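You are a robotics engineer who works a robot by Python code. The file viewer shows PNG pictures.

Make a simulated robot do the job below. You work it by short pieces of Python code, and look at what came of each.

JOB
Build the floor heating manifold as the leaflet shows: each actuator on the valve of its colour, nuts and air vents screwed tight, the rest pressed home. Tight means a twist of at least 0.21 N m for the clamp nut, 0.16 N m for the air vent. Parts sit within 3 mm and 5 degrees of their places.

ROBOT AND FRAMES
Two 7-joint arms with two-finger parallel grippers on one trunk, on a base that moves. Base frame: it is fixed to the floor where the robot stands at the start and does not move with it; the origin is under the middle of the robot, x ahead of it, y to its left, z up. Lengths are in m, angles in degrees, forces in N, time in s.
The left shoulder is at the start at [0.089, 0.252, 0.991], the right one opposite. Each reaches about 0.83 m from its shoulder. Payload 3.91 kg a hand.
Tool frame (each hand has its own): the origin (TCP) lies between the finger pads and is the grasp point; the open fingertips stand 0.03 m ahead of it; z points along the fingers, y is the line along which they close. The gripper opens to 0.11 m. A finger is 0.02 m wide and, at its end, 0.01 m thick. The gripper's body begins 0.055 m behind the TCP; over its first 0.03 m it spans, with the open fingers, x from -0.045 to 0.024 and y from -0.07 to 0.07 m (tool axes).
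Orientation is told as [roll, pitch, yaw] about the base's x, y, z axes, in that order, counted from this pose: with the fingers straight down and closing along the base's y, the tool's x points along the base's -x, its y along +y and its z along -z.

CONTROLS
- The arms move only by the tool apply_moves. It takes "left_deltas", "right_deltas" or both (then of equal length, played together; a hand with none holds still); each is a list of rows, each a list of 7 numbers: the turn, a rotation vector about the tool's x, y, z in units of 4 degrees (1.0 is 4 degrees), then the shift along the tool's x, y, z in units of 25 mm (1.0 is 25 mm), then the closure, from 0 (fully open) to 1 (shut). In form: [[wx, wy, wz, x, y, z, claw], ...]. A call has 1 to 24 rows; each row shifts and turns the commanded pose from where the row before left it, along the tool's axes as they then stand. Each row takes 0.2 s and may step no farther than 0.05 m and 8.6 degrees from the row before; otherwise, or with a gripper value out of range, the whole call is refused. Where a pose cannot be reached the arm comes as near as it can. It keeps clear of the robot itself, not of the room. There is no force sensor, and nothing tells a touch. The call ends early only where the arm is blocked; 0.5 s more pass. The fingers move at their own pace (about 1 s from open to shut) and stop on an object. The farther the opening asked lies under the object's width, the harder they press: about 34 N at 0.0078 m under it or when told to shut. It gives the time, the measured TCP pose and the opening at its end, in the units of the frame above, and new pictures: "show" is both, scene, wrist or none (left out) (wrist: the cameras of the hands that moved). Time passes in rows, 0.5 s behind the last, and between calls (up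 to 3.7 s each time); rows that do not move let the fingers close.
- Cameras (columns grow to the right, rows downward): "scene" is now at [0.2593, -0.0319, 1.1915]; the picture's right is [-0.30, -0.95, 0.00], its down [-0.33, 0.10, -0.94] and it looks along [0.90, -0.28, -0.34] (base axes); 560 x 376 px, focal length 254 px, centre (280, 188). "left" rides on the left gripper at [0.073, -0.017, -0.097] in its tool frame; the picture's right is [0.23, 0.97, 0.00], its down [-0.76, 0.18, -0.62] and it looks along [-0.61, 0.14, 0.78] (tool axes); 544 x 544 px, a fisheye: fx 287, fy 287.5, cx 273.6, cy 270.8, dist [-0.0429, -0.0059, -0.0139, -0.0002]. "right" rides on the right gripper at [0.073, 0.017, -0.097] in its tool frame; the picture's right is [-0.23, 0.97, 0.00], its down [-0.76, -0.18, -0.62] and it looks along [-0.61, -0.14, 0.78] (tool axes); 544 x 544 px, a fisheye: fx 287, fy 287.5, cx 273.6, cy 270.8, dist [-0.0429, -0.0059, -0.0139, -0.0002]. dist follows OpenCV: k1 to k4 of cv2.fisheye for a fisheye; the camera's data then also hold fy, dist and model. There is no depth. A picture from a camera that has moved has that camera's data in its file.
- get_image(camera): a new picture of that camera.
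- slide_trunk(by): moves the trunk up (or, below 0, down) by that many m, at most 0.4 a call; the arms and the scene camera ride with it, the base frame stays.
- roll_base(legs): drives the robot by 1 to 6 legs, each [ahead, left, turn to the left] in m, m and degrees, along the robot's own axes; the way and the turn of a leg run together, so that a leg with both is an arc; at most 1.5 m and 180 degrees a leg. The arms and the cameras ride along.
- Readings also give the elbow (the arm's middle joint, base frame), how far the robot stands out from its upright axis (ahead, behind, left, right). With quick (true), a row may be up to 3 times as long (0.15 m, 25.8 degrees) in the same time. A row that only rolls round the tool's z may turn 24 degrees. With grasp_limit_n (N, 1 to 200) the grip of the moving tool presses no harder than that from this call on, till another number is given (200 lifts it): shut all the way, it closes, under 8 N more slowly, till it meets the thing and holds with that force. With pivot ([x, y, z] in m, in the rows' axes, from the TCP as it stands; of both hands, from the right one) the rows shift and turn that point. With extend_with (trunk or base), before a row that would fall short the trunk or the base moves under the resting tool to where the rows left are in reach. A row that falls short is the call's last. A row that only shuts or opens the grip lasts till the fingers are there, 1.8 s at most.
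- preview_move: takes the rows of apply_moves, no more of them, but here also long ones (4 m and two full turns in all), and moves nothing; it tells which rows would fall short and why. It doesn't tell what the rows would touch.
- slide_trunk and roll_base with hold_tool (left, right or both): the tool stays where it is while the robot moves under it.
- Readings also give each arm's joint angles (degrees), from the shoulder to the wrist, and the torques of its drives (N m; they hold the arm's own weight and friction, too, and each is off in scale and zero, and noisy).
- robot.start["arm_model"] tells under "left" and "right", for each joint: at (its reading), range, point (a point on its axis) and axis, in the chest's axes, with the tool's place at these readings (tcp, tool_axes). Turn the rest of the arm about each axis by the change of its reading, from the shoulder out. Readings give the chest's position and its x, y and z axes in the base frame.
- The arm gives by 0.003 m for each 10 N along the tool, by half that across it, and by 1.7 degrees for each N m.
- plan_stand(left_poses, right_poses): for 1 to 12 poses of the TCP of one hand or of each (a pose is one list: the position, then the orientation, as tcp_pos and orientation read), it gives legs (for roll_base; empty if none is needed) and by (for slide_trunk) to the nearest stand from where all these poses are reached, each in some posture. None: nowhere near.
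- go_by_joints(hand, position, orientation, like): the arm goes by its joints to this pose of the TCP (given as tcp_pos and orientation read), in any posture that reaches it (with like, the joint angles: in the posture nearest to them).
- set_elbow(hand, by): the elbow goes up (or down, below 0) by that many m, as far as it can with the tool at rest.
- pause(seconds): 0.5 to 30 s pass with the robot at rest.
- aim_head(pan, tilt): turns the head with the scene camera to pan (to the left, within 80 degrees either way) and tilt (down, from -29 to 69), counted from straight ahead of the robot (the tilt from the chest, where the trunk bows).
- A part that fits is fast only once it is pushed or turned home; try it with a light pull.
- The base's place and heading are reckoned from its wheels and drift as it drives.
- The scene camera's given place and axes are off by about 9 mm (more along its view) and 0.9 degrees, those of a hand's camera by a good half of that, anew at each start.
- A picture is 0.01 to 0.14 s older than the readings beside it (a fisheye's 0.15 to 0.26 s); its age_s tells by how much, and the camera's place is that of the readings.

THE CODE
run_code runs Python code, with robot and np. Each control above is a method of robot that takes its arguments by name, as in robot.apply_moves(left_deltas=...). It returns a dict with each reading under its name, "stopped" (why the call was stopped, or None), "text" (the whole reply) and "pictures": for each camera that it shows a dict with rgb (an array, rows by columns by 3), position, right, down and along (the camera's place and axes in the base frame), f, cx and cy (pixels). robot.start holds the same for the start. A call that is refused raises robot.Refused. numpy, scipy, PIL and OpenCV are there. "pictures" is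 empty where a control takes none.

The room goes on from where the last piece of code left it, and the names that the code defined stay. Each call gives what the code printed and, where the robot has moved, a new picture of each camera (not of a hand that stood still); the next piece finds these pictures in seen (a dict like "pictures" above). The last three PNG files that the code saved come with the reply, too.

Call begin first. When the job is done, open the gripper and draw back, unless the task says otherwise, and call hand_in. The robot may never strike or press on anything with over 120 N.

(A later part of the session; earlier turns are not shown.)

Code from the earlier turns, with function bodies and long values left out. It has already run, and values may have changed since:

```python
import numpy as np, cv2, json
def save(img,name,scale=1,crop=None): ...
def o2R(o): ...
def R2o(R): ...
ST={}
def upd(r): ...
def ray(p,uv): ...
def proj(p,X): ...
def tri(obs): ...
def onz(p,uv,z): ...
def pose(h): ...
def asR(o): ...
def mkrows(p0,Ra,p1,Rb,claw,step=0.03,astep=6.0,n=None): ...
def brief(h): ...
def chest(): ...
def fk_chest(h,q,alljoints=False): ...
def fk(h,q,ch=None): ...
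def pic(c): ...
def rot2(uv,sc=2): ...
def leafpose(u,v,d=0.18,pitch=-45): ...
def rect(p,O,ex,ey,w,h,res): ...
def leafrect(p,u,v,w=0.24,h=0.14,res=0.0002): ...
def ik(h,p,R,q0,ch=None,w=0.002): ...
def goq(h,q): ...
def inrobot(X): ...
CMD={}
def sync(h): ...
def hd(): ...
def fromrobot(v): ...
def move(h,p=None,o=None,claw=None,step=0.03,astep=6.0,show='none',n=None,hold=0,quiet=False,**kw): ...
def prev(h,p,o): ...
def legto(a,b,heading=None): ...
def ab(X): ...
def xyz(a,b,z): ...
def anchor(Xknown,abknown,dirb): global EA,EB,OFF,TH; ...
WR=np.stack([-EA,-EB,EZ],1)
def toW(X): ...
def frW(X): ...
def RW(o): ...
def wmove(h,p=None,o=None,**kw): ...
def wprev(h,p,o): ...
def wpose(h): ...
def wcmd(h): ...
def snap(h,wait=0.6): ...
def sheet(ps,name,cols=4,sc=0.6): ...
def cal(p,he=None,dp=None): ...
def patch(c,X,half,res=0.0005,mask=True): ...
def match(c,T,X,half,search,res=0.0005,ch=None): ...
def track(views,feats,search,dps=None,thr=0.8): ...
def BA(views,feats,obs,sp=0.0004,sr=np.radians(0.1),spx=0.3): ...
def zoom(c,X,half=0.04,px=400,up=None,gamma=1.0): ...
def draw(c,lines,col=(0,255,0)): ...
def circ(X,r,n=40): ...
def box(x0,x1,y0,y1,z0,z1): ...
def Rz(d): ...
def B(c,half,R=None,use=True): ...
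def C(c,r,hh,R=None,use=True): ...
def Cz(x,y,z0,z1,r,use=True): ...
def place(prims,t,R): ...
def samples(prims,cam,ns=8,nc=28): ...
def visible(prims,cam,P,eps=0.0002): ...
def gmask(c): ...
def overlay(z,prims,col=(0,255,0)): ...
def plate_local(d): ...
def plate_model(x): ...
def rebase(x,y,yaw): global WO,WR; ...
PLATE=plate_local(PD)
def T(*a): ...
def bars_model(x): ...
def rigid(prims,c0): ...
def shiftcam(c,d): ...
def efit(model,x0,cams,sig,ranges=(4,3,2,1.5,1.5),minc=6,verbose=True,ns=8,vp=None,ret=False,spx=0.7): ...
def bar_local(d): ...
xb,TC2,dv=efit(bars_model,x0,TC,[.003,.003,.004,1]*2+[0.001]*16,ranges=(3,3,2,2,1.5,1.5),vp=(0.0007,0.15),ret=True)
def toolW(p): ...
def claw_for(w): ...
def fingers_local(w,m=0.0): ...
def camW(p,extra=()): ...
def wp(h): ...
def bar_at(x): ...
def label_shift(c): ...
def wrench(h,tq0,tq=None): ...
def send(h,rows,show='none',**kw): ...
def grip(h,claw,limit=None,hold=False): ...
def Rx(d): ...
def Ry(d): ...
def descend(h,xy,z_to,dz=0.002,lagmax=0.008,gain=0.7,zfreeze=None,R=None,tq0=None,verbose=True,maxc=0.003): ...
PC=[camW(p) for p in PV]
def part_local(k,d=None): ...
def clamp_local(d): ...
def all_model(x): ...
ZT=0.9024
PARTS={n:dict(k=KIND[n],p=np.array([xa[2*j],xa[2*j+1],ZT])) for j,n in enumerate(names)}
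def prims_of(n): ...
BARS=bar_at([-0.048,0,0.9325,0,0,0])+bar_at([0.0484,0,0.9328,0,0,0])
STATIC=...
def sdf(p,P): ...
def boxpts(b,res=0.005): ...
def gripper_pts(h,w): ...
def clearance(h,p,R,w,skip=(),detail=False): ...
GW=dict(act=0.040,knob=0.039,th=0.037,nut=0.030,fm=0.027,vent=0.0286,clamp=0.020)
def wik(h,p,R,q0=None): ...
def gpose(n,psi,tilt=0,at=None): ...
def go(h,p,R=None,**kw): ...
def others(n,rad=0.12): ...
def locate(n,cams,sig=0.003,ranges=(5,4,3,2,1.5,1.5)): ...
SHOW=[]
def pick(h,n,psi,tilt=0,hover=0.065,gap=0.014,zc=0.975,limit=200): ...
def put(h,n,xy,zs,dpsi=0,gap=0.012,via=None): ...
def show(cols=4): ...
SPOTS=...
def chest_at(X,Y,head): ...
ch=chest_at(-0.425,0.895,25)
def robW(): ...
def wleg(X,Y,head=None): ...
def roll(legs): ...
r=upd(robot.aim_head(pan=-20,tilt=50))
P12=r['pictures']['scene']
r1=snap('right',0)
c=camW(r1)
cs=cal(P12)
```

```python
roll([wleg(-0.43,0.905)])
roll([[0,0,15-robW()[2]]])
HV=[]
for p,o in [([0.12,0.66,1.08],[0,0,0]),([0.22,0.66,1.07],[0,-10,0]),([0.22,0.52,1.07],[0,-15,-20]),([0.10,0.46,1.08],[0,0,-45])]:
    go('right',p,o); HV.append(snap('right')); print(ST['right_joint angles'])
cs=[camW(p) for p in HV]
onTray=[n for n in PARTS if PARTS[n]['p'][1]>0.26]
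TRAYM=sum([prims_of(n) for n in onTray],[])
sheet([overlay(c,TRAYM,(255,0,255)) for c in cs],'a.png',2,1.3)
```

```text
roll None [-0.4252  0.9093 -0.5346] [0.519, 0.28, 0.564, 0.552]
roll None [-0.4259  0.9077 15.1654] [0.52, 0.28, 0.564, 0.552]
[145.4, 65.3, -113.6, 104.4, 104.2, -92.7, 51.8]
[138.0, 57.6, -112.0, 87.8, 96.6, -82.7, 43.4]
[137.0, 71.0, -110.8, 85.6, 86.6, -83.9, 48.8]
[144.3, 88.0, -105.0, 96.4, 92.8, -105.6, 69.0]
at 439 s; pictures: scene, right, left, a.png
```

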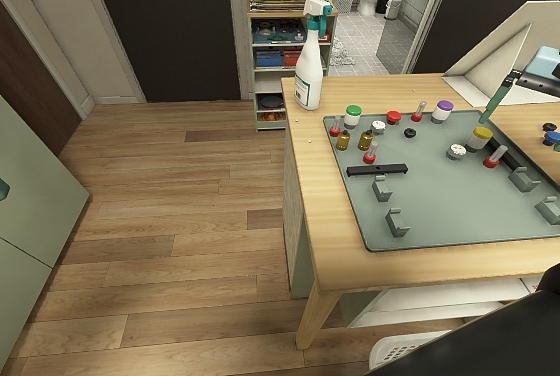

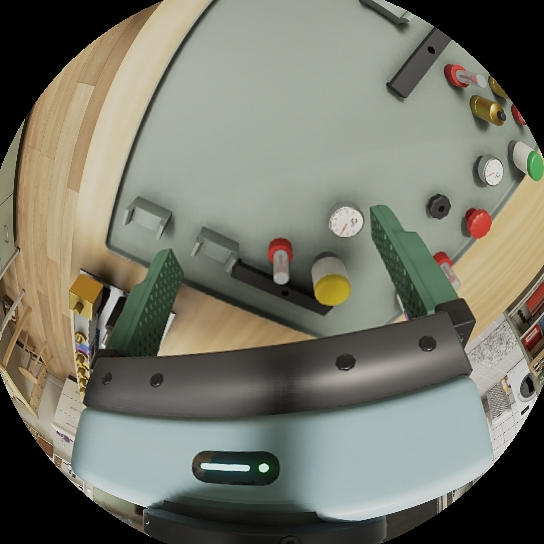

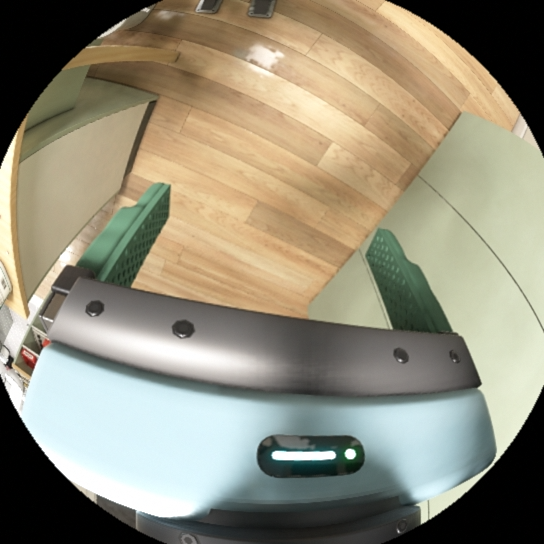

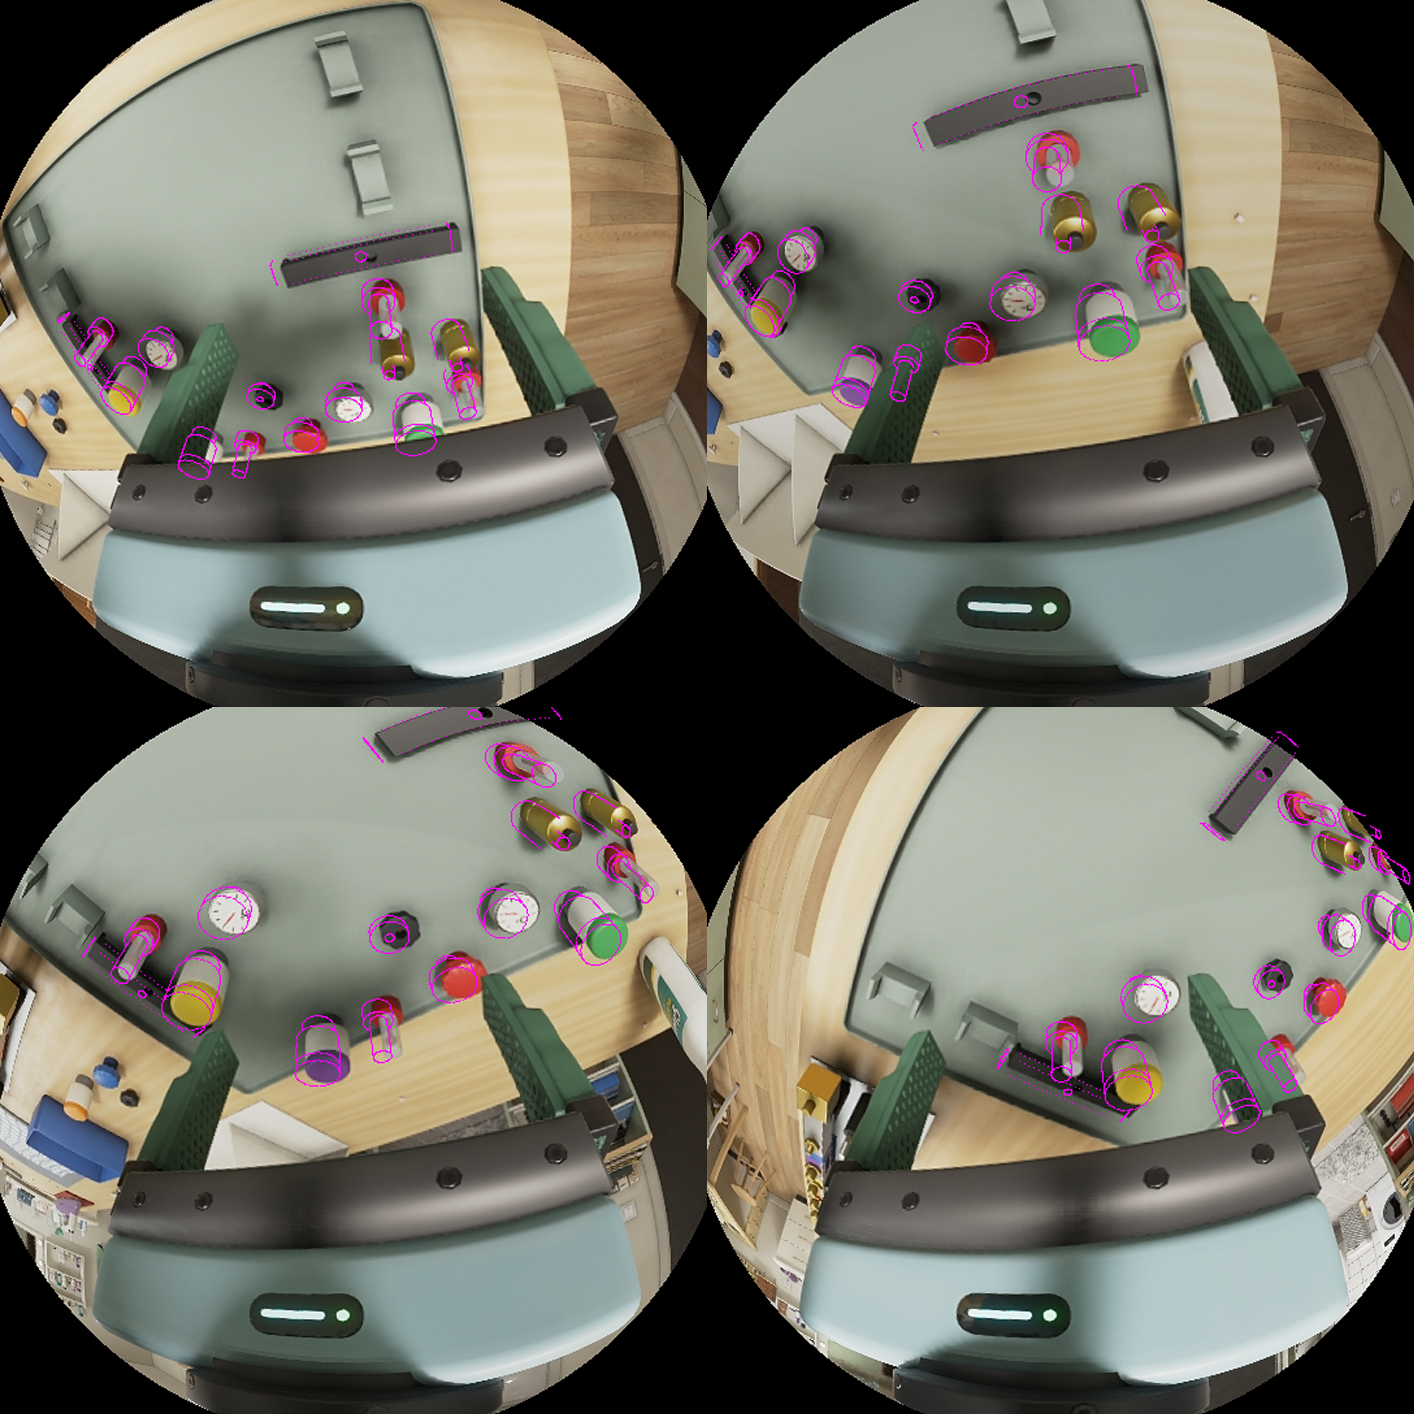

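```python
def reanchor(prims,ps,x0=(0,0,0),ranges=(6,5,4,3,2,1.5),c0=(0.25,0.55)):
    c0=np.array([c0[0],c0[1],0]); m=lambda x:place(place(prims,-c0,np.eye(3)),c0+[x[0],x[1],x[3]],Rz(x[2]))
    x=efit(m,list(x0)+[0],[camW(p) for p in ps],[0.005,0.005,1,0.002],ranges=ranges,ns=5)
    x,_,dv=efit(m,x,[camW(p) for p in ps],[0.002,0.002,0.3,0.002],ranges=(2,1.5),ns=5,vp=(0.0007,0.15),ret=True); print('anchor',x,'\n',np.c_[dv[:,:3]*1000,np.degrees(dv[:,3:])].round(2))
    t=c0+[x[0],x[1],0]-Rz(x[2])@c0; rebase(t[0],t[1],x[2]); print('robot',robW()); return x
x=reanchor(TRAYM,HV,(0.001,0.007,0))
cs=[camW(p) for p in HV]
sheet([overlay(zoom(cs[i],X,0.12,700),TRAYM,(255,0,255)) for i,X in[(1,[0.26,0.65,0.92]),(2,[0.27,0.43,0.92])]],'a.png',2,1)
def bestgrasp(h,n,sh,psis=range(-90,91,15),tilts=(0,-15,-25),gap=0.014,at=None,need=0.006,rel=True):
    q=PARTS[n]; P=q['p'] if at is None else np.array(at); d=P[:2]-sh; a=np.degrees(np.arctan2(d[1],d[0])); out=[]
    for tilt in tilts:
        for dp in sorted(psis,key=abs):
            if tilt and abs(dp)>45: continue
            psi=a+dp if rel else dp; p,R=gpose(n,psi,tilt,at); cl=clearance(h,p,R,GW[q['k']]+gap,[n])
            if cl<need: continue
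            qq,e=wik(h,p,R); q2,e2=wik(h,p+[0,0,0.075],R,qq)
            if e<0.003 and e2<0.003 and min(qq[3],q2[3])>18 and abs(qq[6])<160: return round(psi),tilt,round(cl,4),np.round(qq)
    return None
SH=np.array([-0.30,0.67])
for n in SPOTS: print(n,bestgrasp('right',n,SH))
for psi in(-90,90): 
    p,R=gpose('cl2',psi); print('cl2',psi,clearance('right',p,R,0.032,['cl2'],True),wik('right',p,R))
```

```text
efit n 3351 med px 0.47
efit n 3591 med px 0.29
anchor [ 0.0018  0.0092  0.5381 -0.0006] 
 [[-0.74  0.47 -0.23  0.09  0.13  0.  ]
 [ 0.92  0.42  0.51  0.13  0.    0.05]
 [ 0.87 -0.13 -0.47  0.15 -0.07  0.01]
 [-1.18 -0.85  0.28  0.04  0.03 -0.02]]
robot [-0.4244  0.9048 14.6273]
pur (-7, -25, np.float64(0.0065), array([ 112.,   58., -101.,   40.,   97.,  -57.,    4.]))
grn (0, -15, np.float64(0.0083), array([ 116.,   41., -103.,   56.,   90.,  -69.,   30.]))
th2 (-6, 0, np.float64(0.0105), array([ 114.,   42., -101.,   45.,   98.,  -82.,   23.]))
red (-11, -15, np.float64(0.0226), array([ 114.,   47., -103.,   46.,   93.,  -68.,   25.]))
v1 (29, 0, np.float64(0.0087), array([ 117.,   49., -103.,   71.,   96.,  -81.,    6.]))
v2 (35, 0, np.float64(0.0126), array([ 116.,   43., -102.,   69.,   95.,  -81.,    5.]))
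fm2 (-47, -25, np.float64(0.0074), array([ 113.,   45., -109.,   38.,   83.,  -65.,   60.]))
fm3 (-1, 0, np.float64(0.0224), array([ 119.,   56., -106.,   87.,   94.,  -79.,   45.]))
fm4 (-10, 0, np.float64(0.011), array([ 113.,   30., -100.,   43.,   97.,  -83.,   37.]))
nut2 (-14, 0, np.float64(0.0255), array([ 114.,   51., -103.,   47.,   99.,  -82.,   24.]))
cl2 -90 (np.float64(0.0001684184673541051), 'fm3') (array([ 122.0672,   62.4051, -109.0812,   98.344 ,   92.4323,  -78.2548,  139.6632]), np.float64(6.723327870256208e-06))
cl2 90 (np.float64(0.0001684184673541051), 'fm3') (array([ 121.1073,   62.5562, -107.7905,   98.3431,   92.0297,  -78.7582,  -40.3202]), np.float64(1.0298261612385404e-05))
at 439 s; pictures: a.png
```

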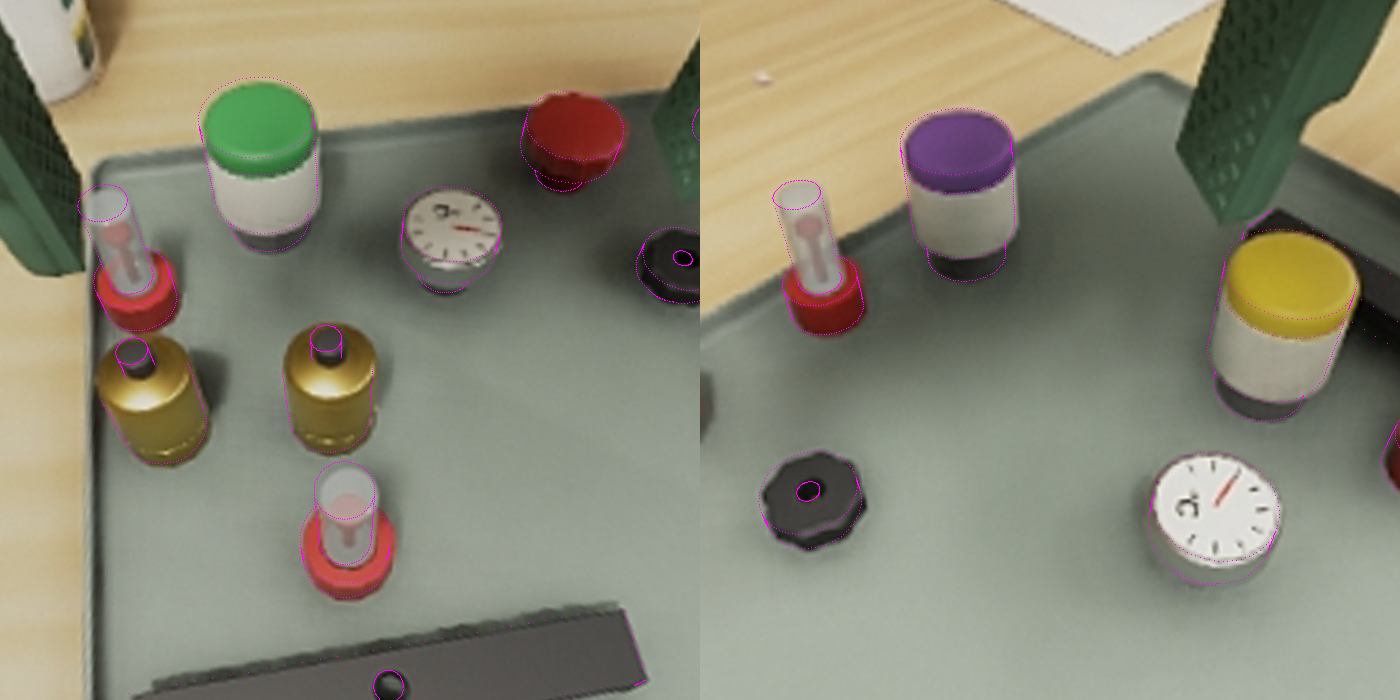

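```python
import copy
RIM=[B([-0.043,0.498,0.9055],[0.003,0.245,0.0055],Rz(0.6),use=False),B([0.375,0.503,0.9055],[0.003,0.245,0.0055],Rz(0.6),use=False),B([0.168,0.258,0.9055],[0.212,0.003,0.0055],Rz(0.6),use=False),B([0.164,0.743,0.9055],[0.212,0.003,0.0055],Rz(0.6),use=False)]
STATIC=STATIC[:7]+RIM
sheet([overlay(zoom(cs[i],X,h,600),[dict(q,use=True) for q in STATIC[:4]+RIM],(255,0,255)) for i,X,h in[(0,[0.03,0.68,0.91],0.1),(1,[0.30,0.68,0.91],0.1),(3,[0.05,0.32,0.91],0.11)]],'a.png',3,1)
def bestpick(h,n,sh,gap=0.014,tilts=(0,-15,-25),psis=range(-90,91,15)):
    q=PARTS[n]; d=q['p'][:2]-sh; a=np.degrees(np.arctan2(d[1],d[0]))
    for tilt in tilts:
        c=[]
        for dp in psis:
            if tilt and abs(dp)>45: continue
            p,R=gpose(n,a+dp,tilt); c.append((min(clearance(h,p,R,GW[q['k']]+gap,[n]),0.014)-abs(dp)*2e-5,a+dp))
        for cl,psi in sorted(c,reverse=True)[:4]:
            if cl<0.003: break
            p,R=gpose(n,psi,tilt); qq,e=wik(h,p,R); q2,e2=wik(h,p+[0,0,0.075],R,qq)
            if e<0.003 and e2<0.003 and min(qq[3],q2[3])>18 and abs(qq[6])<160: return round(psi),tilt,round(cl,4),np.round(qq)
def bestput(h,n,xy,psi0,tilt,psis,zs=None):
    q=PARTS[n]; c=[]; at=[xy[0],xy[1],ZT if zs is None else zs]
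    for psi in psis:
        p,R=gpose(n,psi,tilt,at); c.append((min(clearance(h,p,R,GW[q['k']]+0.012,[n]),0.014)-abs(psi+35)*2e-5,psi))
    for cl,psi in sorted(c,reverse=True)[:5]:
        p,R=gpose(n,psi,tilt,at); qq,e=wik(h,p,R)
        if e<0.003 and qq[3]<135 and abs(qq[6])<160: return psi,round(cl,4),np.round(qq)
SAVE=copy.deepcopy(PARTS); PLAN=[]
for n in ['fm3','cl2','v1','v2','nut2','th2','red','fm4','grn','fm2','pur']:
    if n=='cl2':
        p,R=gpose(n,-90); c1=clearance('right',p,R,0.032,[n],True); PARTS[n]['p'][:2]=(0.06,0.295); PARTS[n]['yaw']=0; p,R=gpose(n,0); print(n,c1,clearance('right',p,R,0.032,[n],True),np.round(wik('right',p,R)[0])); PLAN.append((n,-90,0,(0.06,0.295),0)); continue
    g=bestpick('right',n,SH); u=bestput('right',n,SPOTS[n],g[0],g[1],range(-90,61,15)); print(n,g,u)
    PLAN.append((n,g[0],g[1],SPOTS[n],u[0])); PARTS[n]['p'][:2]=SPOTS[n]
PARTS=SAVE
```

```text
fm3 (-1, 0, 0.014, array([ 119.,   56., -106.,   87.,   94.,  -79.,   45.])) (-30, 0.0139, array([ 131.,   86., -116.,  118.,   87.,  -82.,   77.]))
cl2 (np.float64(0.0023000000000000034), 'static') (np.float64(0.001000000000000065), 'static') [ 137.   99. -116.   79.   87.  -86.   -4.]
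v1 (44, 0, 0.0131, array([ 116.,   50., -103.,   71.,   95.,  -81.,   -9.])) (-75, 0.0132, array([ 137.,  100., -116.,   98.,   85.,  -88.,   89.]))
v2 (95, 0, np.float64(0.0052), array([ 115.,   43., -101.,   69.,   95.,  -81.,  -55.])) (-45, 0.0138, array([ 136.,   98., -117.,  107.,   86.,  -86.,   70.]))
nut2 (-14, 0, 0.014, array([ 114.,   51., -103.,   47.,   99.,  -82.,   24.])) (-30, 0.0139, array([ 132.,   88., -116.,   90.,   91.,  -82.,   46.]))
th2 (9, 0, 0.0137, array([ 114.,   42., -101.,   45.,   98.,  -83.,    8.])) (-15, 0.0136, array([ 135.,   99., -118.,  128.,   84.,  -87.,   60.]))
red (4, -15, np.float64(0.0136), array([ 113.,   48., -100.,   45.,   96.,  -67.,    7.])) None
Traceback (most recent call last):
  File "code78", line 29, in <module>
    PLAN.append((n,g[0],g[1],SPOTS[n],u[0])); PARTS[n]['p'][:2]=SPOTS[n]
                                      ~^^^
TypeError: 'NoneType' object is not subscriptable
at 439 s; pictures: a.png
```

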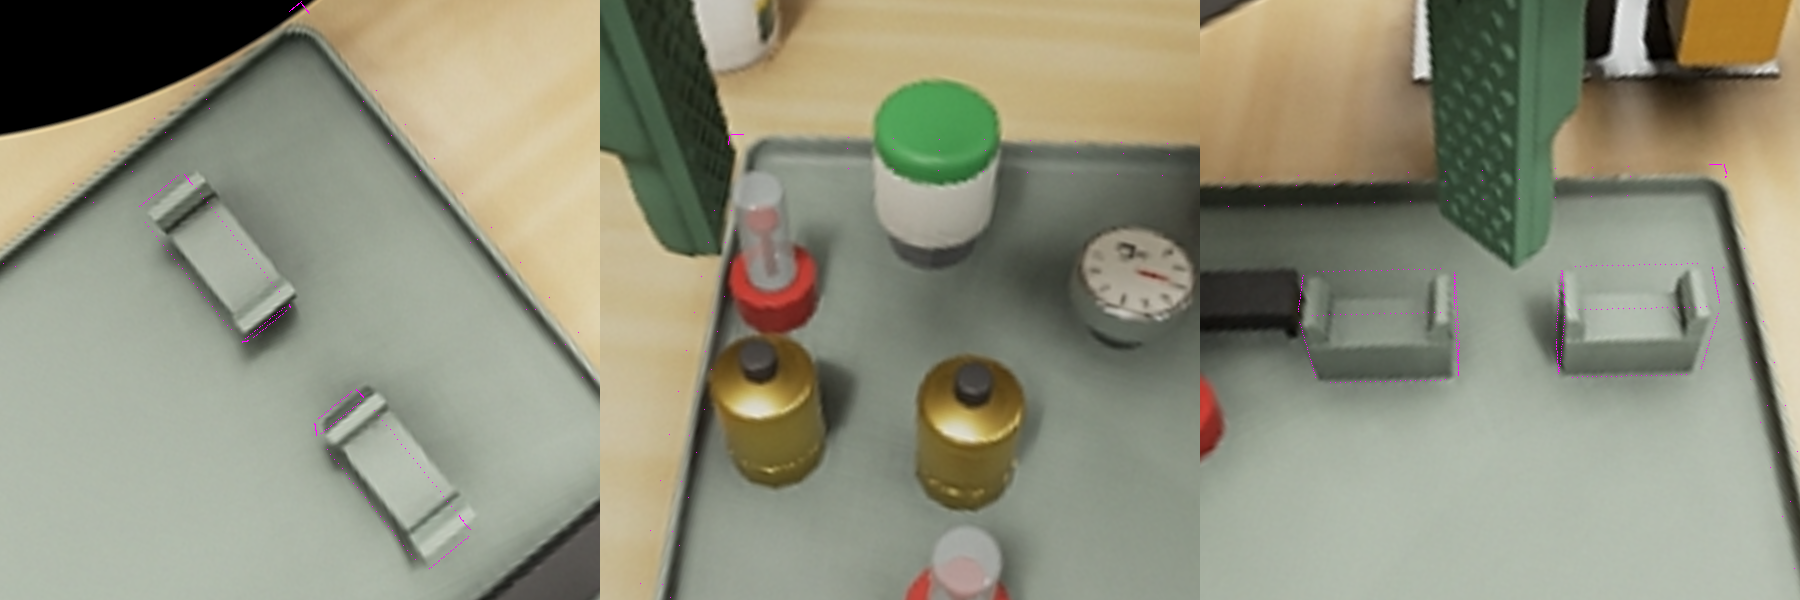

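```python
PARTS=copy.deepcopy(SAVE)
for q in RIM: q['c'][2]=0.9045; q['h'][2]=0.005
for q in STATIC[:4]: q['h'][0]=0.0235
SPOTS=dict(fm3=(-0.003,0.605),th2=(-0.003,0.54),v1=(-0.003,0.475),nut2=(-0.003,0.41),v2=(0.057,0.575),fm4=(0.057,0.515),red=(0.057,0.452),grn=(0.052,0.385),fm2=(0.117,0.495),pur=(0.117,0.425))
PLAN=[]
for n in ['fm3','cl2','v1','nut2','th2','red','grn','fm4','v2','fm2','pur']:
    if n=='cl2':
        p,R=gpose(n,-90); c1=clearance('right',p+[0,-0.018,0],R,0.032,[n],True); PARTS[n]['p'][:2]=(0.0475,0.297); PARTS[n]['yaw']=0; p,R=gpose(n,0); print(n,c1,clearance('right',p,R,0.030,[n],True),clearance('right',p+[0.018,0,0],R,0.030,[n],True),np.round(wik('right',p,R)[0])); PLAN.append((n,-90,0,(0.0475,0.297),0)); continue
    g=bestpick('right',n,SH,psis=range(-120,121,15)); u=bestput('right',n,SPOTS[n],g[0],g[1],range(-90,61,15)); print(n,g,u)
    if u: PLAN.append((n,g[0],g[1],SPOTS[n],u[0]))
    PARTS[n]['p'][:2]=SPOTS[n]
PARTS=copy.deepcopy(SAVE)
```

```text
fm3 (-1, 0, 0.014, array([ 119.,   56., -106.,   87.,   94.,  -79.,   45.])) (-30, np.float64(0.0134), array([ 131.,   89., -117.,  132.,   84.,  -83.,   88.]))
cl2 (np.float64(0.009585405573057443), 'static') (np.float64(0.009000000000000001), 'static') (np.float64(6.418476861114186e-17), 'static') [ 137.  102. -115.   82.   86.  -88.   -4.]
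v1 (44, 0, 0.0131, array([ 116.,   50., -103.,   71.,   95.,  -81.,   -9.])) (-15, 0.0136, array([ 136.,  106., -116.,  121.,   83.,  -90.,   46.]))
nut2 (-14, 0, 0.014, array([ 114.,   51., -103.,   47.,   99.,  -82.,   24.])) (-30, np.float64(0.0106), array([ 137.,  111., -114.,  112.,   82.,  -91.,   48.]))
th2 (9, 0, 0.0137, array([ 114.,   42., -101.,   45.,   98.,  -83.,    8.])) (-30, np.float64(0.0102), array([ 135.,   99., -118.,  128.,   84.,  -87.,   74.]))
red (4, -15, 0.0137, array([ 113.,   48., -100.,   45.,   96.,  -67.,    7.])) (-30, 0.0139, array([ 136.,  104., -117.,  119.,   70.,  -81.,   63.]))
grn (-15, -15, 0.0137, array([ 116.,   39., -104.,   55.,   88.,  -71.,   47.])) (-75, np.float64(0.013), array([ 137.,  102., -115.,  109.,   70.,  -91.,   98.]))
Traceback (most recent call last):
  File "code79", line 10, in <module>
    g=bestpick('right',n,SH,psis=range(-120,121,15)); u=bestput('right',n,SPOTS[n],g[0],g[1],range(-90,61,15)); print(n,g,u)
                                                                                   ~^^^
TypeError: 'NoneType' object is not subscriptable
at 439 s; pictures: none, as the robot has not moved
```

```python
PARTS=copy.deepcopy(SAVE); PLAN=[]
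for n in ['fm3','cl2','v1','nut2','th2','red','grn','v2','fm4','fm2','pur']:
    if n=='cl2':
        PARTS[n]['p'][:2]=(0.0475,0.297); PARTS[n]['yaw']=0; continue
    g=bestpick('right',n,SH,psis=range(-120,121,15)); u=bestput('right',n,SPOTS[n],g[0],g[1],range(-90,61,15)) if g else None; print(n,g,u)
    if u: PLAN.append((n,g[0],g[1],SPOTS[n],u[0]))
    PARTS[n]['p'][:2]=SPOTS[n]
PARTS=copy.deepcopy(SAVE)
```

```text
fm3 (-1, 0, 0.014, array([ 119.,   56., -106.,   87.,   94.,  -79.,   45.])) (-30, np.float64(0.0134), array([ 131.,   89., -117.,  132.,   84.,  -83.,   88.]))
v1 (44, 0, 0.0131, array([ 116.,   50., -103.,   71.,   95.,  -81.,   -9.])) (-15, 0.0136, array([ 136.,  106., -116.,  121.,   83.,  -90.,   46.]))
nut2 (-14, 0, 0.014, array([ 114.,   51., -103.,   47.,   99.,  -82.,   24.])) (-30, np.float64(0.0106), array([ 137.,  111., -114.,  112.,   82.,  -91.,   48.]))
th2 (9, 0, 0.0137, array([ 114.,   42., -101.,   45.,   98.,  -83.,    8.])) (-30, np.float64(0.0102), array([ 135.,   99., -118.,  128.,   84.,  -87.,   74.]))
red (4, -15, 0.0137, array([ 113.,   48., -100.,   45.,   96.,  -67.,    7.])) (-30, 0.0139, array([ 136.,  104., -117.,  119.,   70.,  -81.,   63.]))
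grn (-15, -15, 0.0137, array([ 116.,   39., -104.,   55.,   88.,  -71.,   47.])) (-75, np.float64(0.013), array([ 137.,  102., -115.,  109.,   70.,  -91.,   98.]))
v2 (95, 0, np.float64(0.0052), array([ 115.,   43., -101.,   69.,   95.,  -81.,  -55.])) (-30, 0.0139, array([ 131.,   85., -116.,  118.,   87.,  -82.,   78.]))
fm4 (95, 0, np.float64(0.0034), array([112.,  30., -99.,  43.,  96., -83., -68.])) (-45, 0.0138, array([ 133.,   92., -117.,  113.,   87.,  -84.,   82.]))
fm2 None None
pur (-22, -25, 0.014, array([ 114.,   57., -105.,   43.,   90.,  -58.,   26.])) (0, 0.0133, array([ 138.,  104., -117.,  109.,   74.,  -65.,   23.]))
at 439 s; pictures: none, as the robot has not moved
```

```python
def pick(h,n,psi,tilt=0,hover=0.065,gap=0.014,zc=0.975,limit=200,off=(0,0,0),need=0.003):
    q=PARTS[n]; w=GW[q['k']]+gap; p,R=gpose(n,psi,tilt); p=p+off
    cl=min(clearance(h,p+[0,0,dz],R,w,[n],True) for dz in(0,0.015,0.03)); print(n,'clearance',cl)
    assert cl[0]>need
    pc=toW(CMD[h][0]); zt=max(p[2]+hover,1.005)
    go(h,[p[0],p[1],max(zt,min(pc[2],1.08))],R,claw=claw_for(w),hold=1)
    if pc[2]>zt+0.002: go(h,[p[0],p[1],zt],R)
    s=snap(h); c=camW(s); x,m=locate(n,[c]); SHOW.append(overlay(zoom(c,q['p']+[0,0,0.015*(q['k']!='clamp')],0.045 if q['k']!='clamp' else 0.08,400,up=-c['down'],gamma=0.8),m,(255,0,255)))
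    assert np.linalg.norm(x[:2]-q['p'][:2])<0.006
    q['p'][:2]=x[:2]
    if q['k']=='clamp': psi+=x[2]-q['yaw']; q['yaw']=x[2]
    p,R=gpose(n,psi,tilt); p=p+off; err=wpose(h)[0]-toW(CMD[h][0])
    go(h,p+[0,0,0.012]-0.6*err*[1,1,0],R,step=0.015)
    err=wpose(h)[0]-toW(CMD[h][0]); go(h,p-0.7*np.clip(err,-0.002,0.002),R,step=0.006,hold=1)
    print('at grasp: off mm',((wpose(h)[0]-p)*1000).round(1))
    wd=grip(h,1.0,limit=limit,hold=True); assert abs(wd-GW[q['k']])<0.006,wd
    t,Rt=wpose(h)[0],WR.T@pose(h)[1]; q['rel']=Rt.T@(q['p']-t); q['rel'][1]=0; q['Rg']=R; q['dz']=t[2]-q['p'][2]; q['held']=h
    pc=toW(CMD[h][0]); go(h,pc+[0,0,0.012],step=0.006); go(h,[pc[0],pc[1],zc+q['dz']],step=0.02)
def relay(n):
    _,psi,tilt,xy,psi2=[a for a in PLAN if a[0]==n][0]
    pick('right',n,psi,tilt); put('right',n,xy,ZT,dpsi=psi2-psi)
relay('fm3')
pick('right','cl2',-90,gap=0.012,off=(0,-0.018,0),zc=0.99)
```

```text
fm3 clearance (np.float64(0.0223303349128224), 'cl2')
locate fm3 [0.1958 0.6604] shift mm [ 0.2 -1.7]
at grasp: off mm [ 0.1 -1.2  1.3]
grip right 0.0267 None
clearance (np.float64(0.013558890698814531), 'static')
set down: off mm [-0.2 -0.3 -2.2] F [-0.1  0.  -1.9]
grip right 0.0389 None
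locate fm3 [-0.0032  0.6031] shift mm [ 0.  -1.6]
cl2 clearance (np.float64(0.009585405573057443), 'static')
locate cl2 [ 0.1535  0.6556 90.205 ] shift mm [ 0.9 -1.4]
at grasp: off mm [-0.2  0.8 -1.5]
grip right 0.0186 None
at 463 s; pictures: scene, right
```

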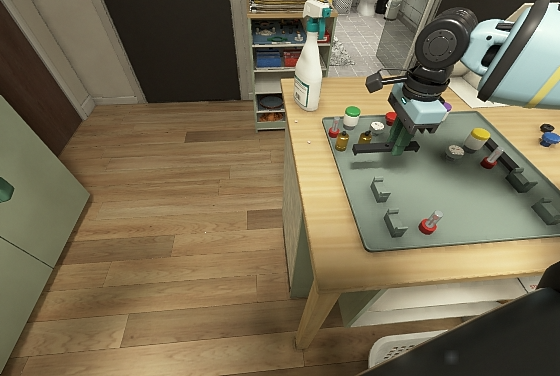

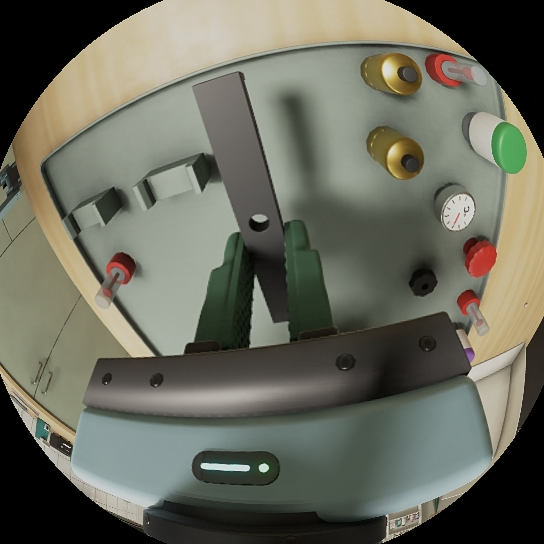

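```python
put('right','cl2',(0.038,0.2935),ZT,dpsi=90,gap=0.011)
relay('v1'); relay('nut2'); show()
```

```text
clearance (np.float64(0.0037391010595180254), 'static')
set down: off mm [-1.3 -2.   1.4] F [-0.8 -0.6 -7.4]
grip right 0.0296 None
locate cl2 [  0.0348   0.2916 180.2933] shift mm [-1.9  0. ]
v1 clearance (np.float64(0.018907735233857765), 'v2')
locate v1 [0.2465 0.6594] shift mm [ 1.1 -0.2]
at grasp: off mm [-1.  -0.5  0.9]
grip right 0.0285 None
clearance (np.float64(0.017086268532144216), 'static')
set down: off mm [-0.8 -0.7 -0.9] F [ 0.9 -0.2 -1.7]
grip right 0.0402 None
locate v1 [-0.0054  0.4732] shift mm [-1.6 -1.1]
nut2 clearance (np.float64(0.025699854378437425), 'red')
locate nut2 [0.279  0.5209] shift mm [-1.5 -0.2]
at grasp: off mm [-0.2 -0.2 -0.7]
grip right 0.0276 None
clearance (np.float64(0.011164176781688344), 'static')
set down: off mm [-0.9 -0.8  0.1] F [ 1.5 -2.3 -6.8]
grip right 0.0395 None
locate nut2 [-0.0034  0.4082] shift mm [ 0.5 -0.9]
at 506 s; pictures: scene, right, a.png
```

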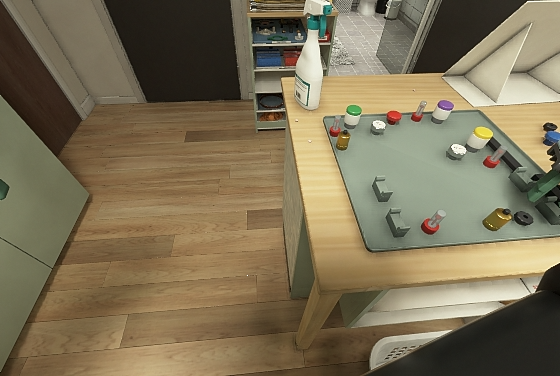

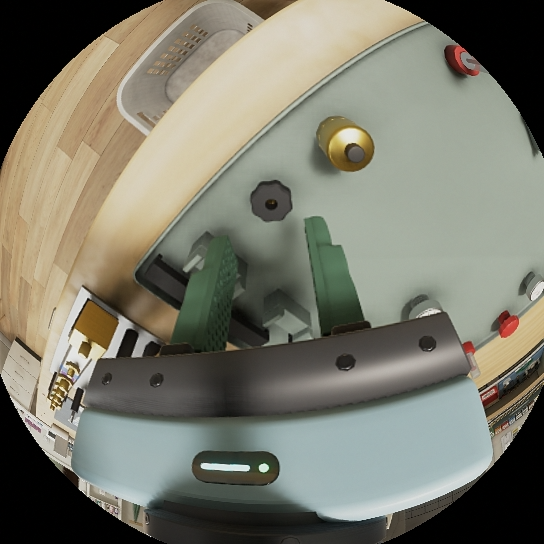

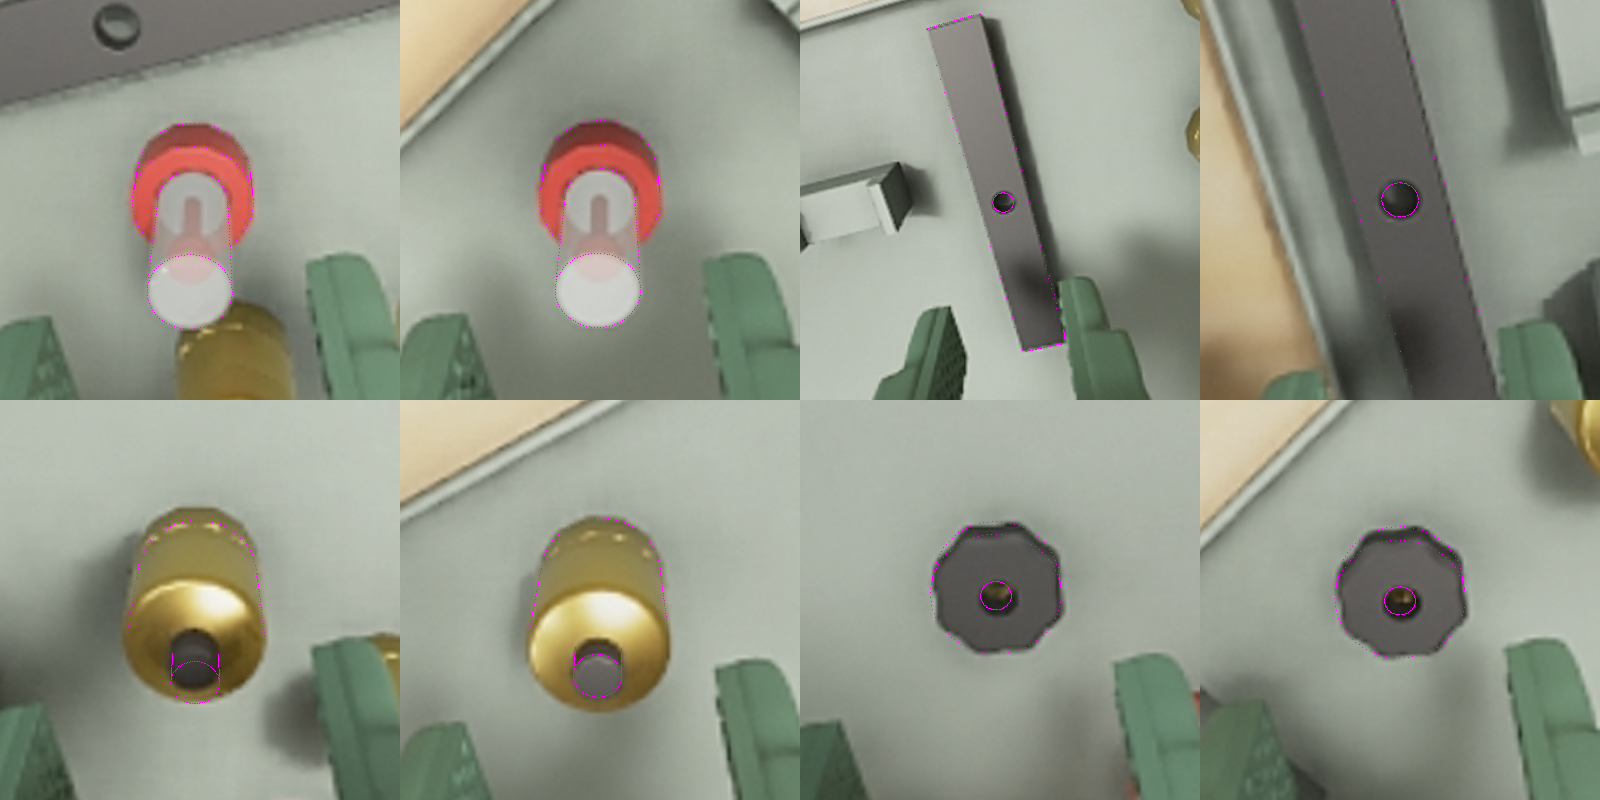

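```python
for n in('th2','red','grn'): relay(n)
show(3)
```

```text
th2 clearance (np.float64(0.01498269472713365), 'red')
locate th2 [0.3006 0.6047] shift mm [ 0.2 -1.2]
at grasp: off mm [ 0.9 -0.  -0.5]
grip right 0.0361 None
clearance (np.float64(0.011390974461266523), 'v1')
set down: off mm [-0.8 -1.6  1.2] F [-0.3  0.6 -6.1]
grip right 0.0478 None
locate th2 [-0.0058  0.5384] shift mm [-2. -0.]
red clearance (np.float64(0.014428667938780873), 'static')
locate red [0.3418 0.5449] shift mm [-1.2 -0.9]
at grasp: off mm [0.4 0.1 0.1]
grip right 0.0364 None
clearance (np.float64(0.024059163044341934), 'nut2')
set down: off mm [ 0.2 -1.9 -0.4] F [ 0.5 -0.5 -0.4]
grip right 0.0484 None
locate red [0.0573 0.4485] shift mm [ 0.  -1.6]
grn clearance (np.float64(0.018758859288249646), 'static')
locate grn [0.3355 0.6694] shift mm [-1.5 -1.1]
at grasp: off mm [0.3 0.4 0. ]
grip right 0.039 None
clearance (np.float64(0.01382634481873247), 'static')
set down: off mm [ 0.  -1.4 -0.1] F [-0.   0.3 -1.1]
grip right 0.0511 None
locate grn [0.0513 0.3827] shift mm [-0.8 -0.9]
at 557 s; pictures: scene, right, a.png
```

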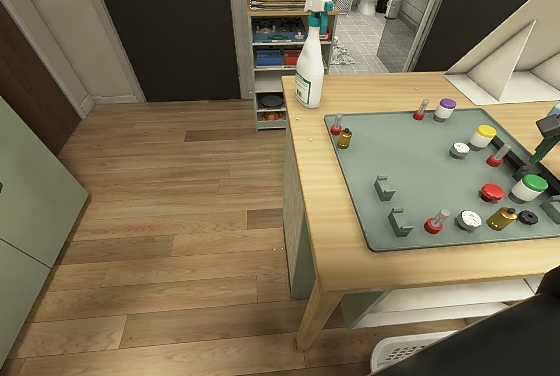

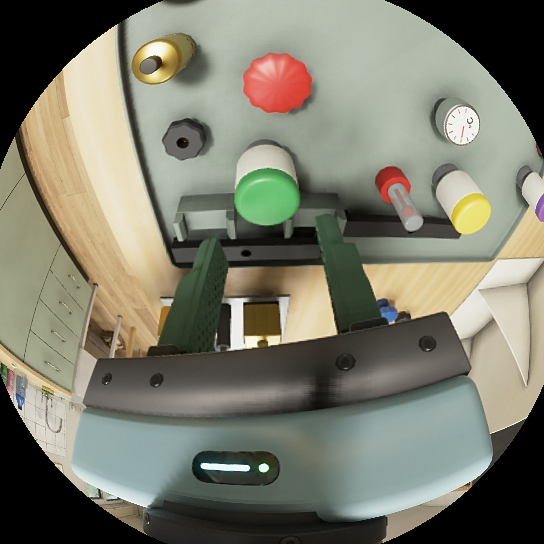

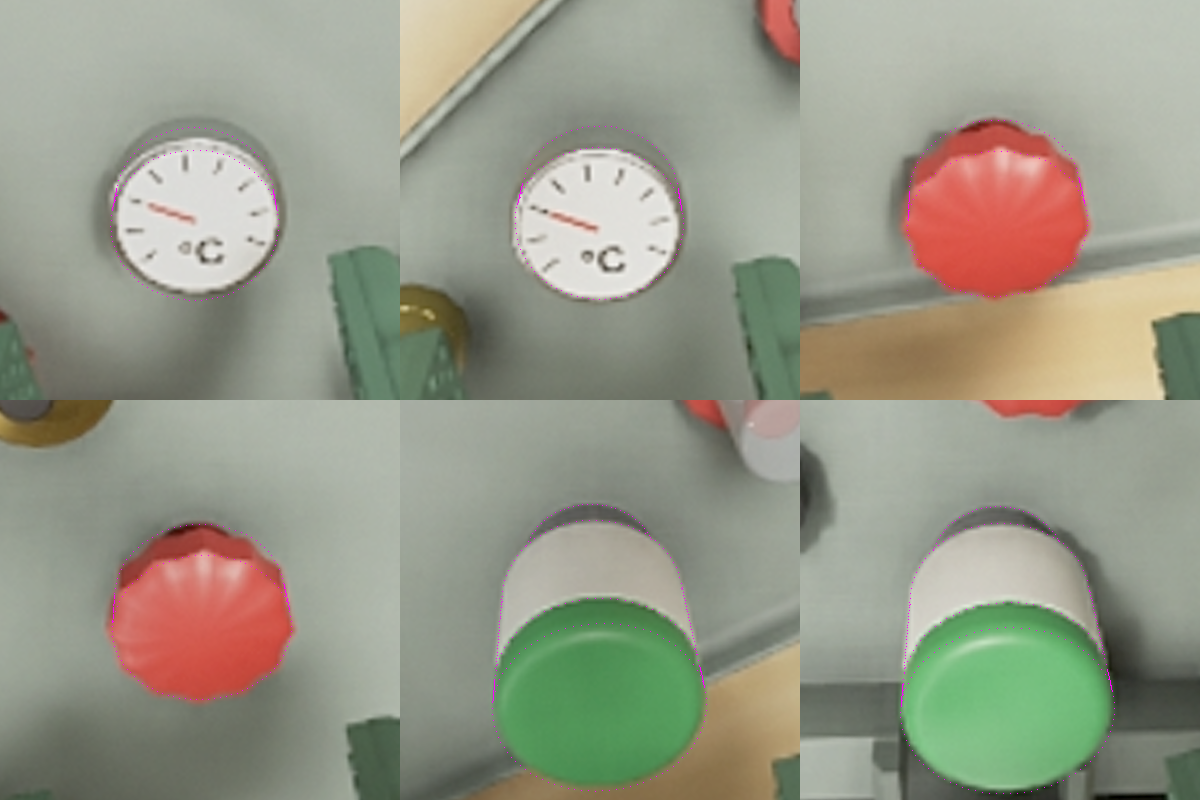

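```python
go('right',[0.15,0.55,1.03],[0,0,0])
for n in('v2','fm4'): relay(n)
relay('pur')
g=bestpick('right','fm2',SH,psis=range(-45,46,10),tilts=(-15,-20,-25,-30)); print(g)
if g: print(bestput('right','fm2',SPOTS['fm2'],g[0],g[1],range(-90,61,15)))
show(3)
```

```text
v2 clearance (np.float64(0.007043187680970061), 'fm4')
locate v2 [0.2489 0.7158] shift mm [-1.5 -0.9]
at grasp: off mm [ 0.7 -0.9  0. ]
grip right 0.0281 None
clearance (np.float64(0.01859903396658595), 'th2')
set down: off mm [-1.2 -3.1 -0.1] F [ 0.2 -0.5 -0.2]
grip right 0.0402 None
locate v2 [0.0546 0.5721] shift mm [-1.2  0.2]
fm4 clearance (np.float64(0.0051959072380442705), 'static')
locate fm4 [0.302  0.7218] shift mm [-3.3 -1.8]
at grasp: off mm [ 0.8 -1.6  0. ]
grip right 0.0251 None
clearance (np.float64(0.016065147253899268), 'v2')
set down: off mm [ 1.2 -2.7 -1.1] F [ 1.1 -0.2 -2.1]
grip right 0.0369 None
locate fm4 [0.0564 0.5111] shift mm [-1.7 -1.2]
pur clearance (np.float64(0.005587311473187454), 'fm2')
locate pur [0.3407 0.408 ] shift mm [-1.9  0.2]
at grasp: off mm [-1.3 -0.6  1.1]
grip right 0.0394 None
clearance (np.float64(0.021292880328656727), 'grn')
set down: off mm [-1.3 -4.  -0.4] F [ 1.1 -1.2 -1.9]
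grip right 0.0512 None
locate pur [0.1152 0.4209] shift mm [-0.5 -0. ]
(-2, -20, np.float64(0.0038), array([103.,  50., -78.,  35.,  82., -67.,   1.]))
(-30, 0.0139, array([ 93.,  90., -79., 115.,  67., -75.,  74.]))
at 615 s; pictures: scene, right, a.png
```

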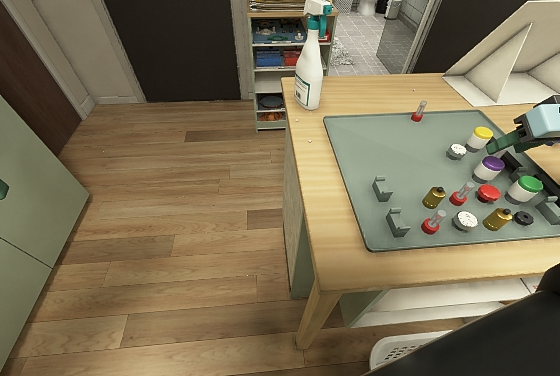

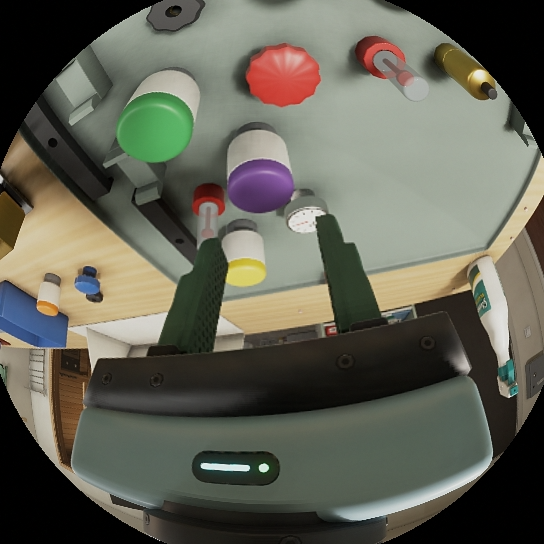

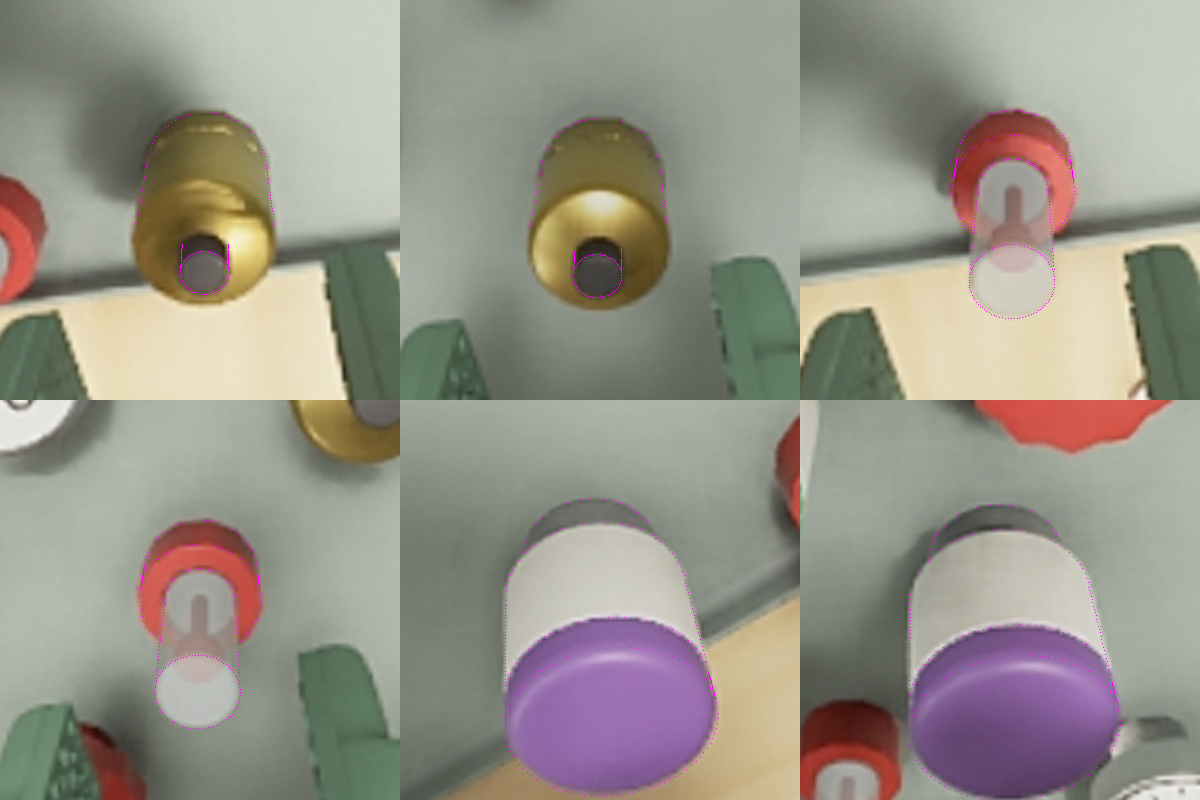

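```python
PLAN.append(('fm2',-2,-20,SPOTS['fm2'],-30)); relay('fm2'); show()
go('right',[0.10,0.52,1.10],[0,0,-20],claw=0); s=snap('right')
go('right',toW(fromrobot([0.46,-0.25,1.14])),[0,0,robW()[2]])
```

```text
fm2 clearance (np.float64(0.004127363540063102), 'static')
locate fm2 [0.3533 0.4658] shift mm [-2.3 -0.9]
at grasp: off mm [-1.6  0.6 -0.8]
grip right 0.0261 None
clearance (np.float64(0.015252044708144317), 'red')
set down: off mm [-0.7 -1.7 -0.4] F [-0.2  0.  -2.8]
grip right 0.0378 None
locate fm2 [0.1143 0.4915] shift mm [-2.  -1.8]
at 635 s; pictures: scene, right, a.png
```

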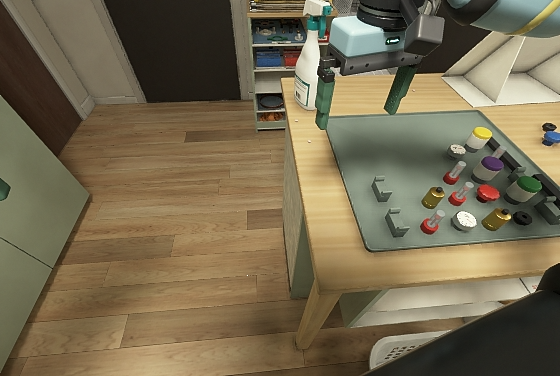

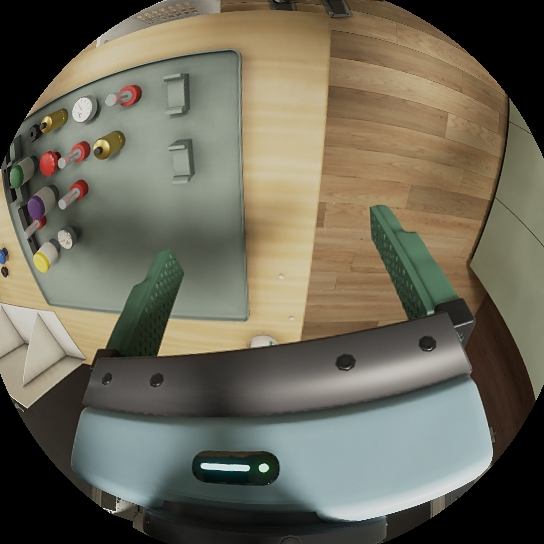

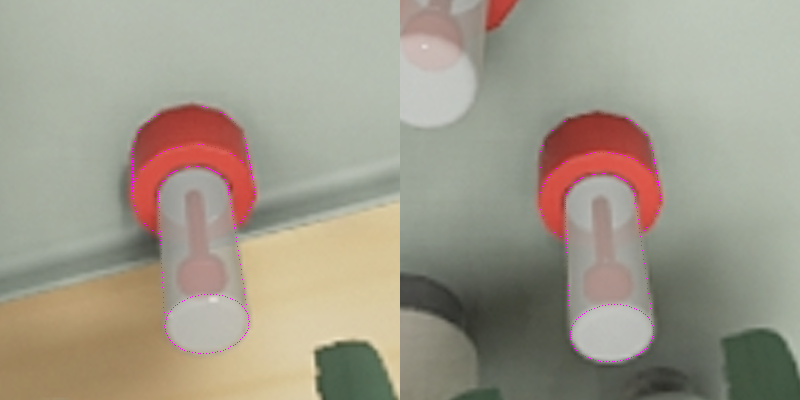

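```python
roll([[0,0,-robW()[2]]])
roll([wleg(-0.735,0.90)])
roll([wleg(-0.735,-0.15)])
r=upd(robot.aim_head(pan=10,tilt=50))
l1=snap('left'); r1=snap('right',0); cs=[camW(l1),camW(r1)]
sheet([overlay(c,PLATE+BARS,(255,0,255)) for c in cs],'a.png',2,1.5)
```

```text
roll None [-0.4239  0.9024 -0.2727] [0.514, 0.28, 0.564, 0.558]
roll None [-0.7304  0.9013  0.0273] [0.514, 0.28, 0.564, 0.558]
roll None [-0.7488 -0.1577  0.2273] [0.514, 0.28, 0.564, 0.558]
at 652 s; pictures: scene, right, left, a.png
```

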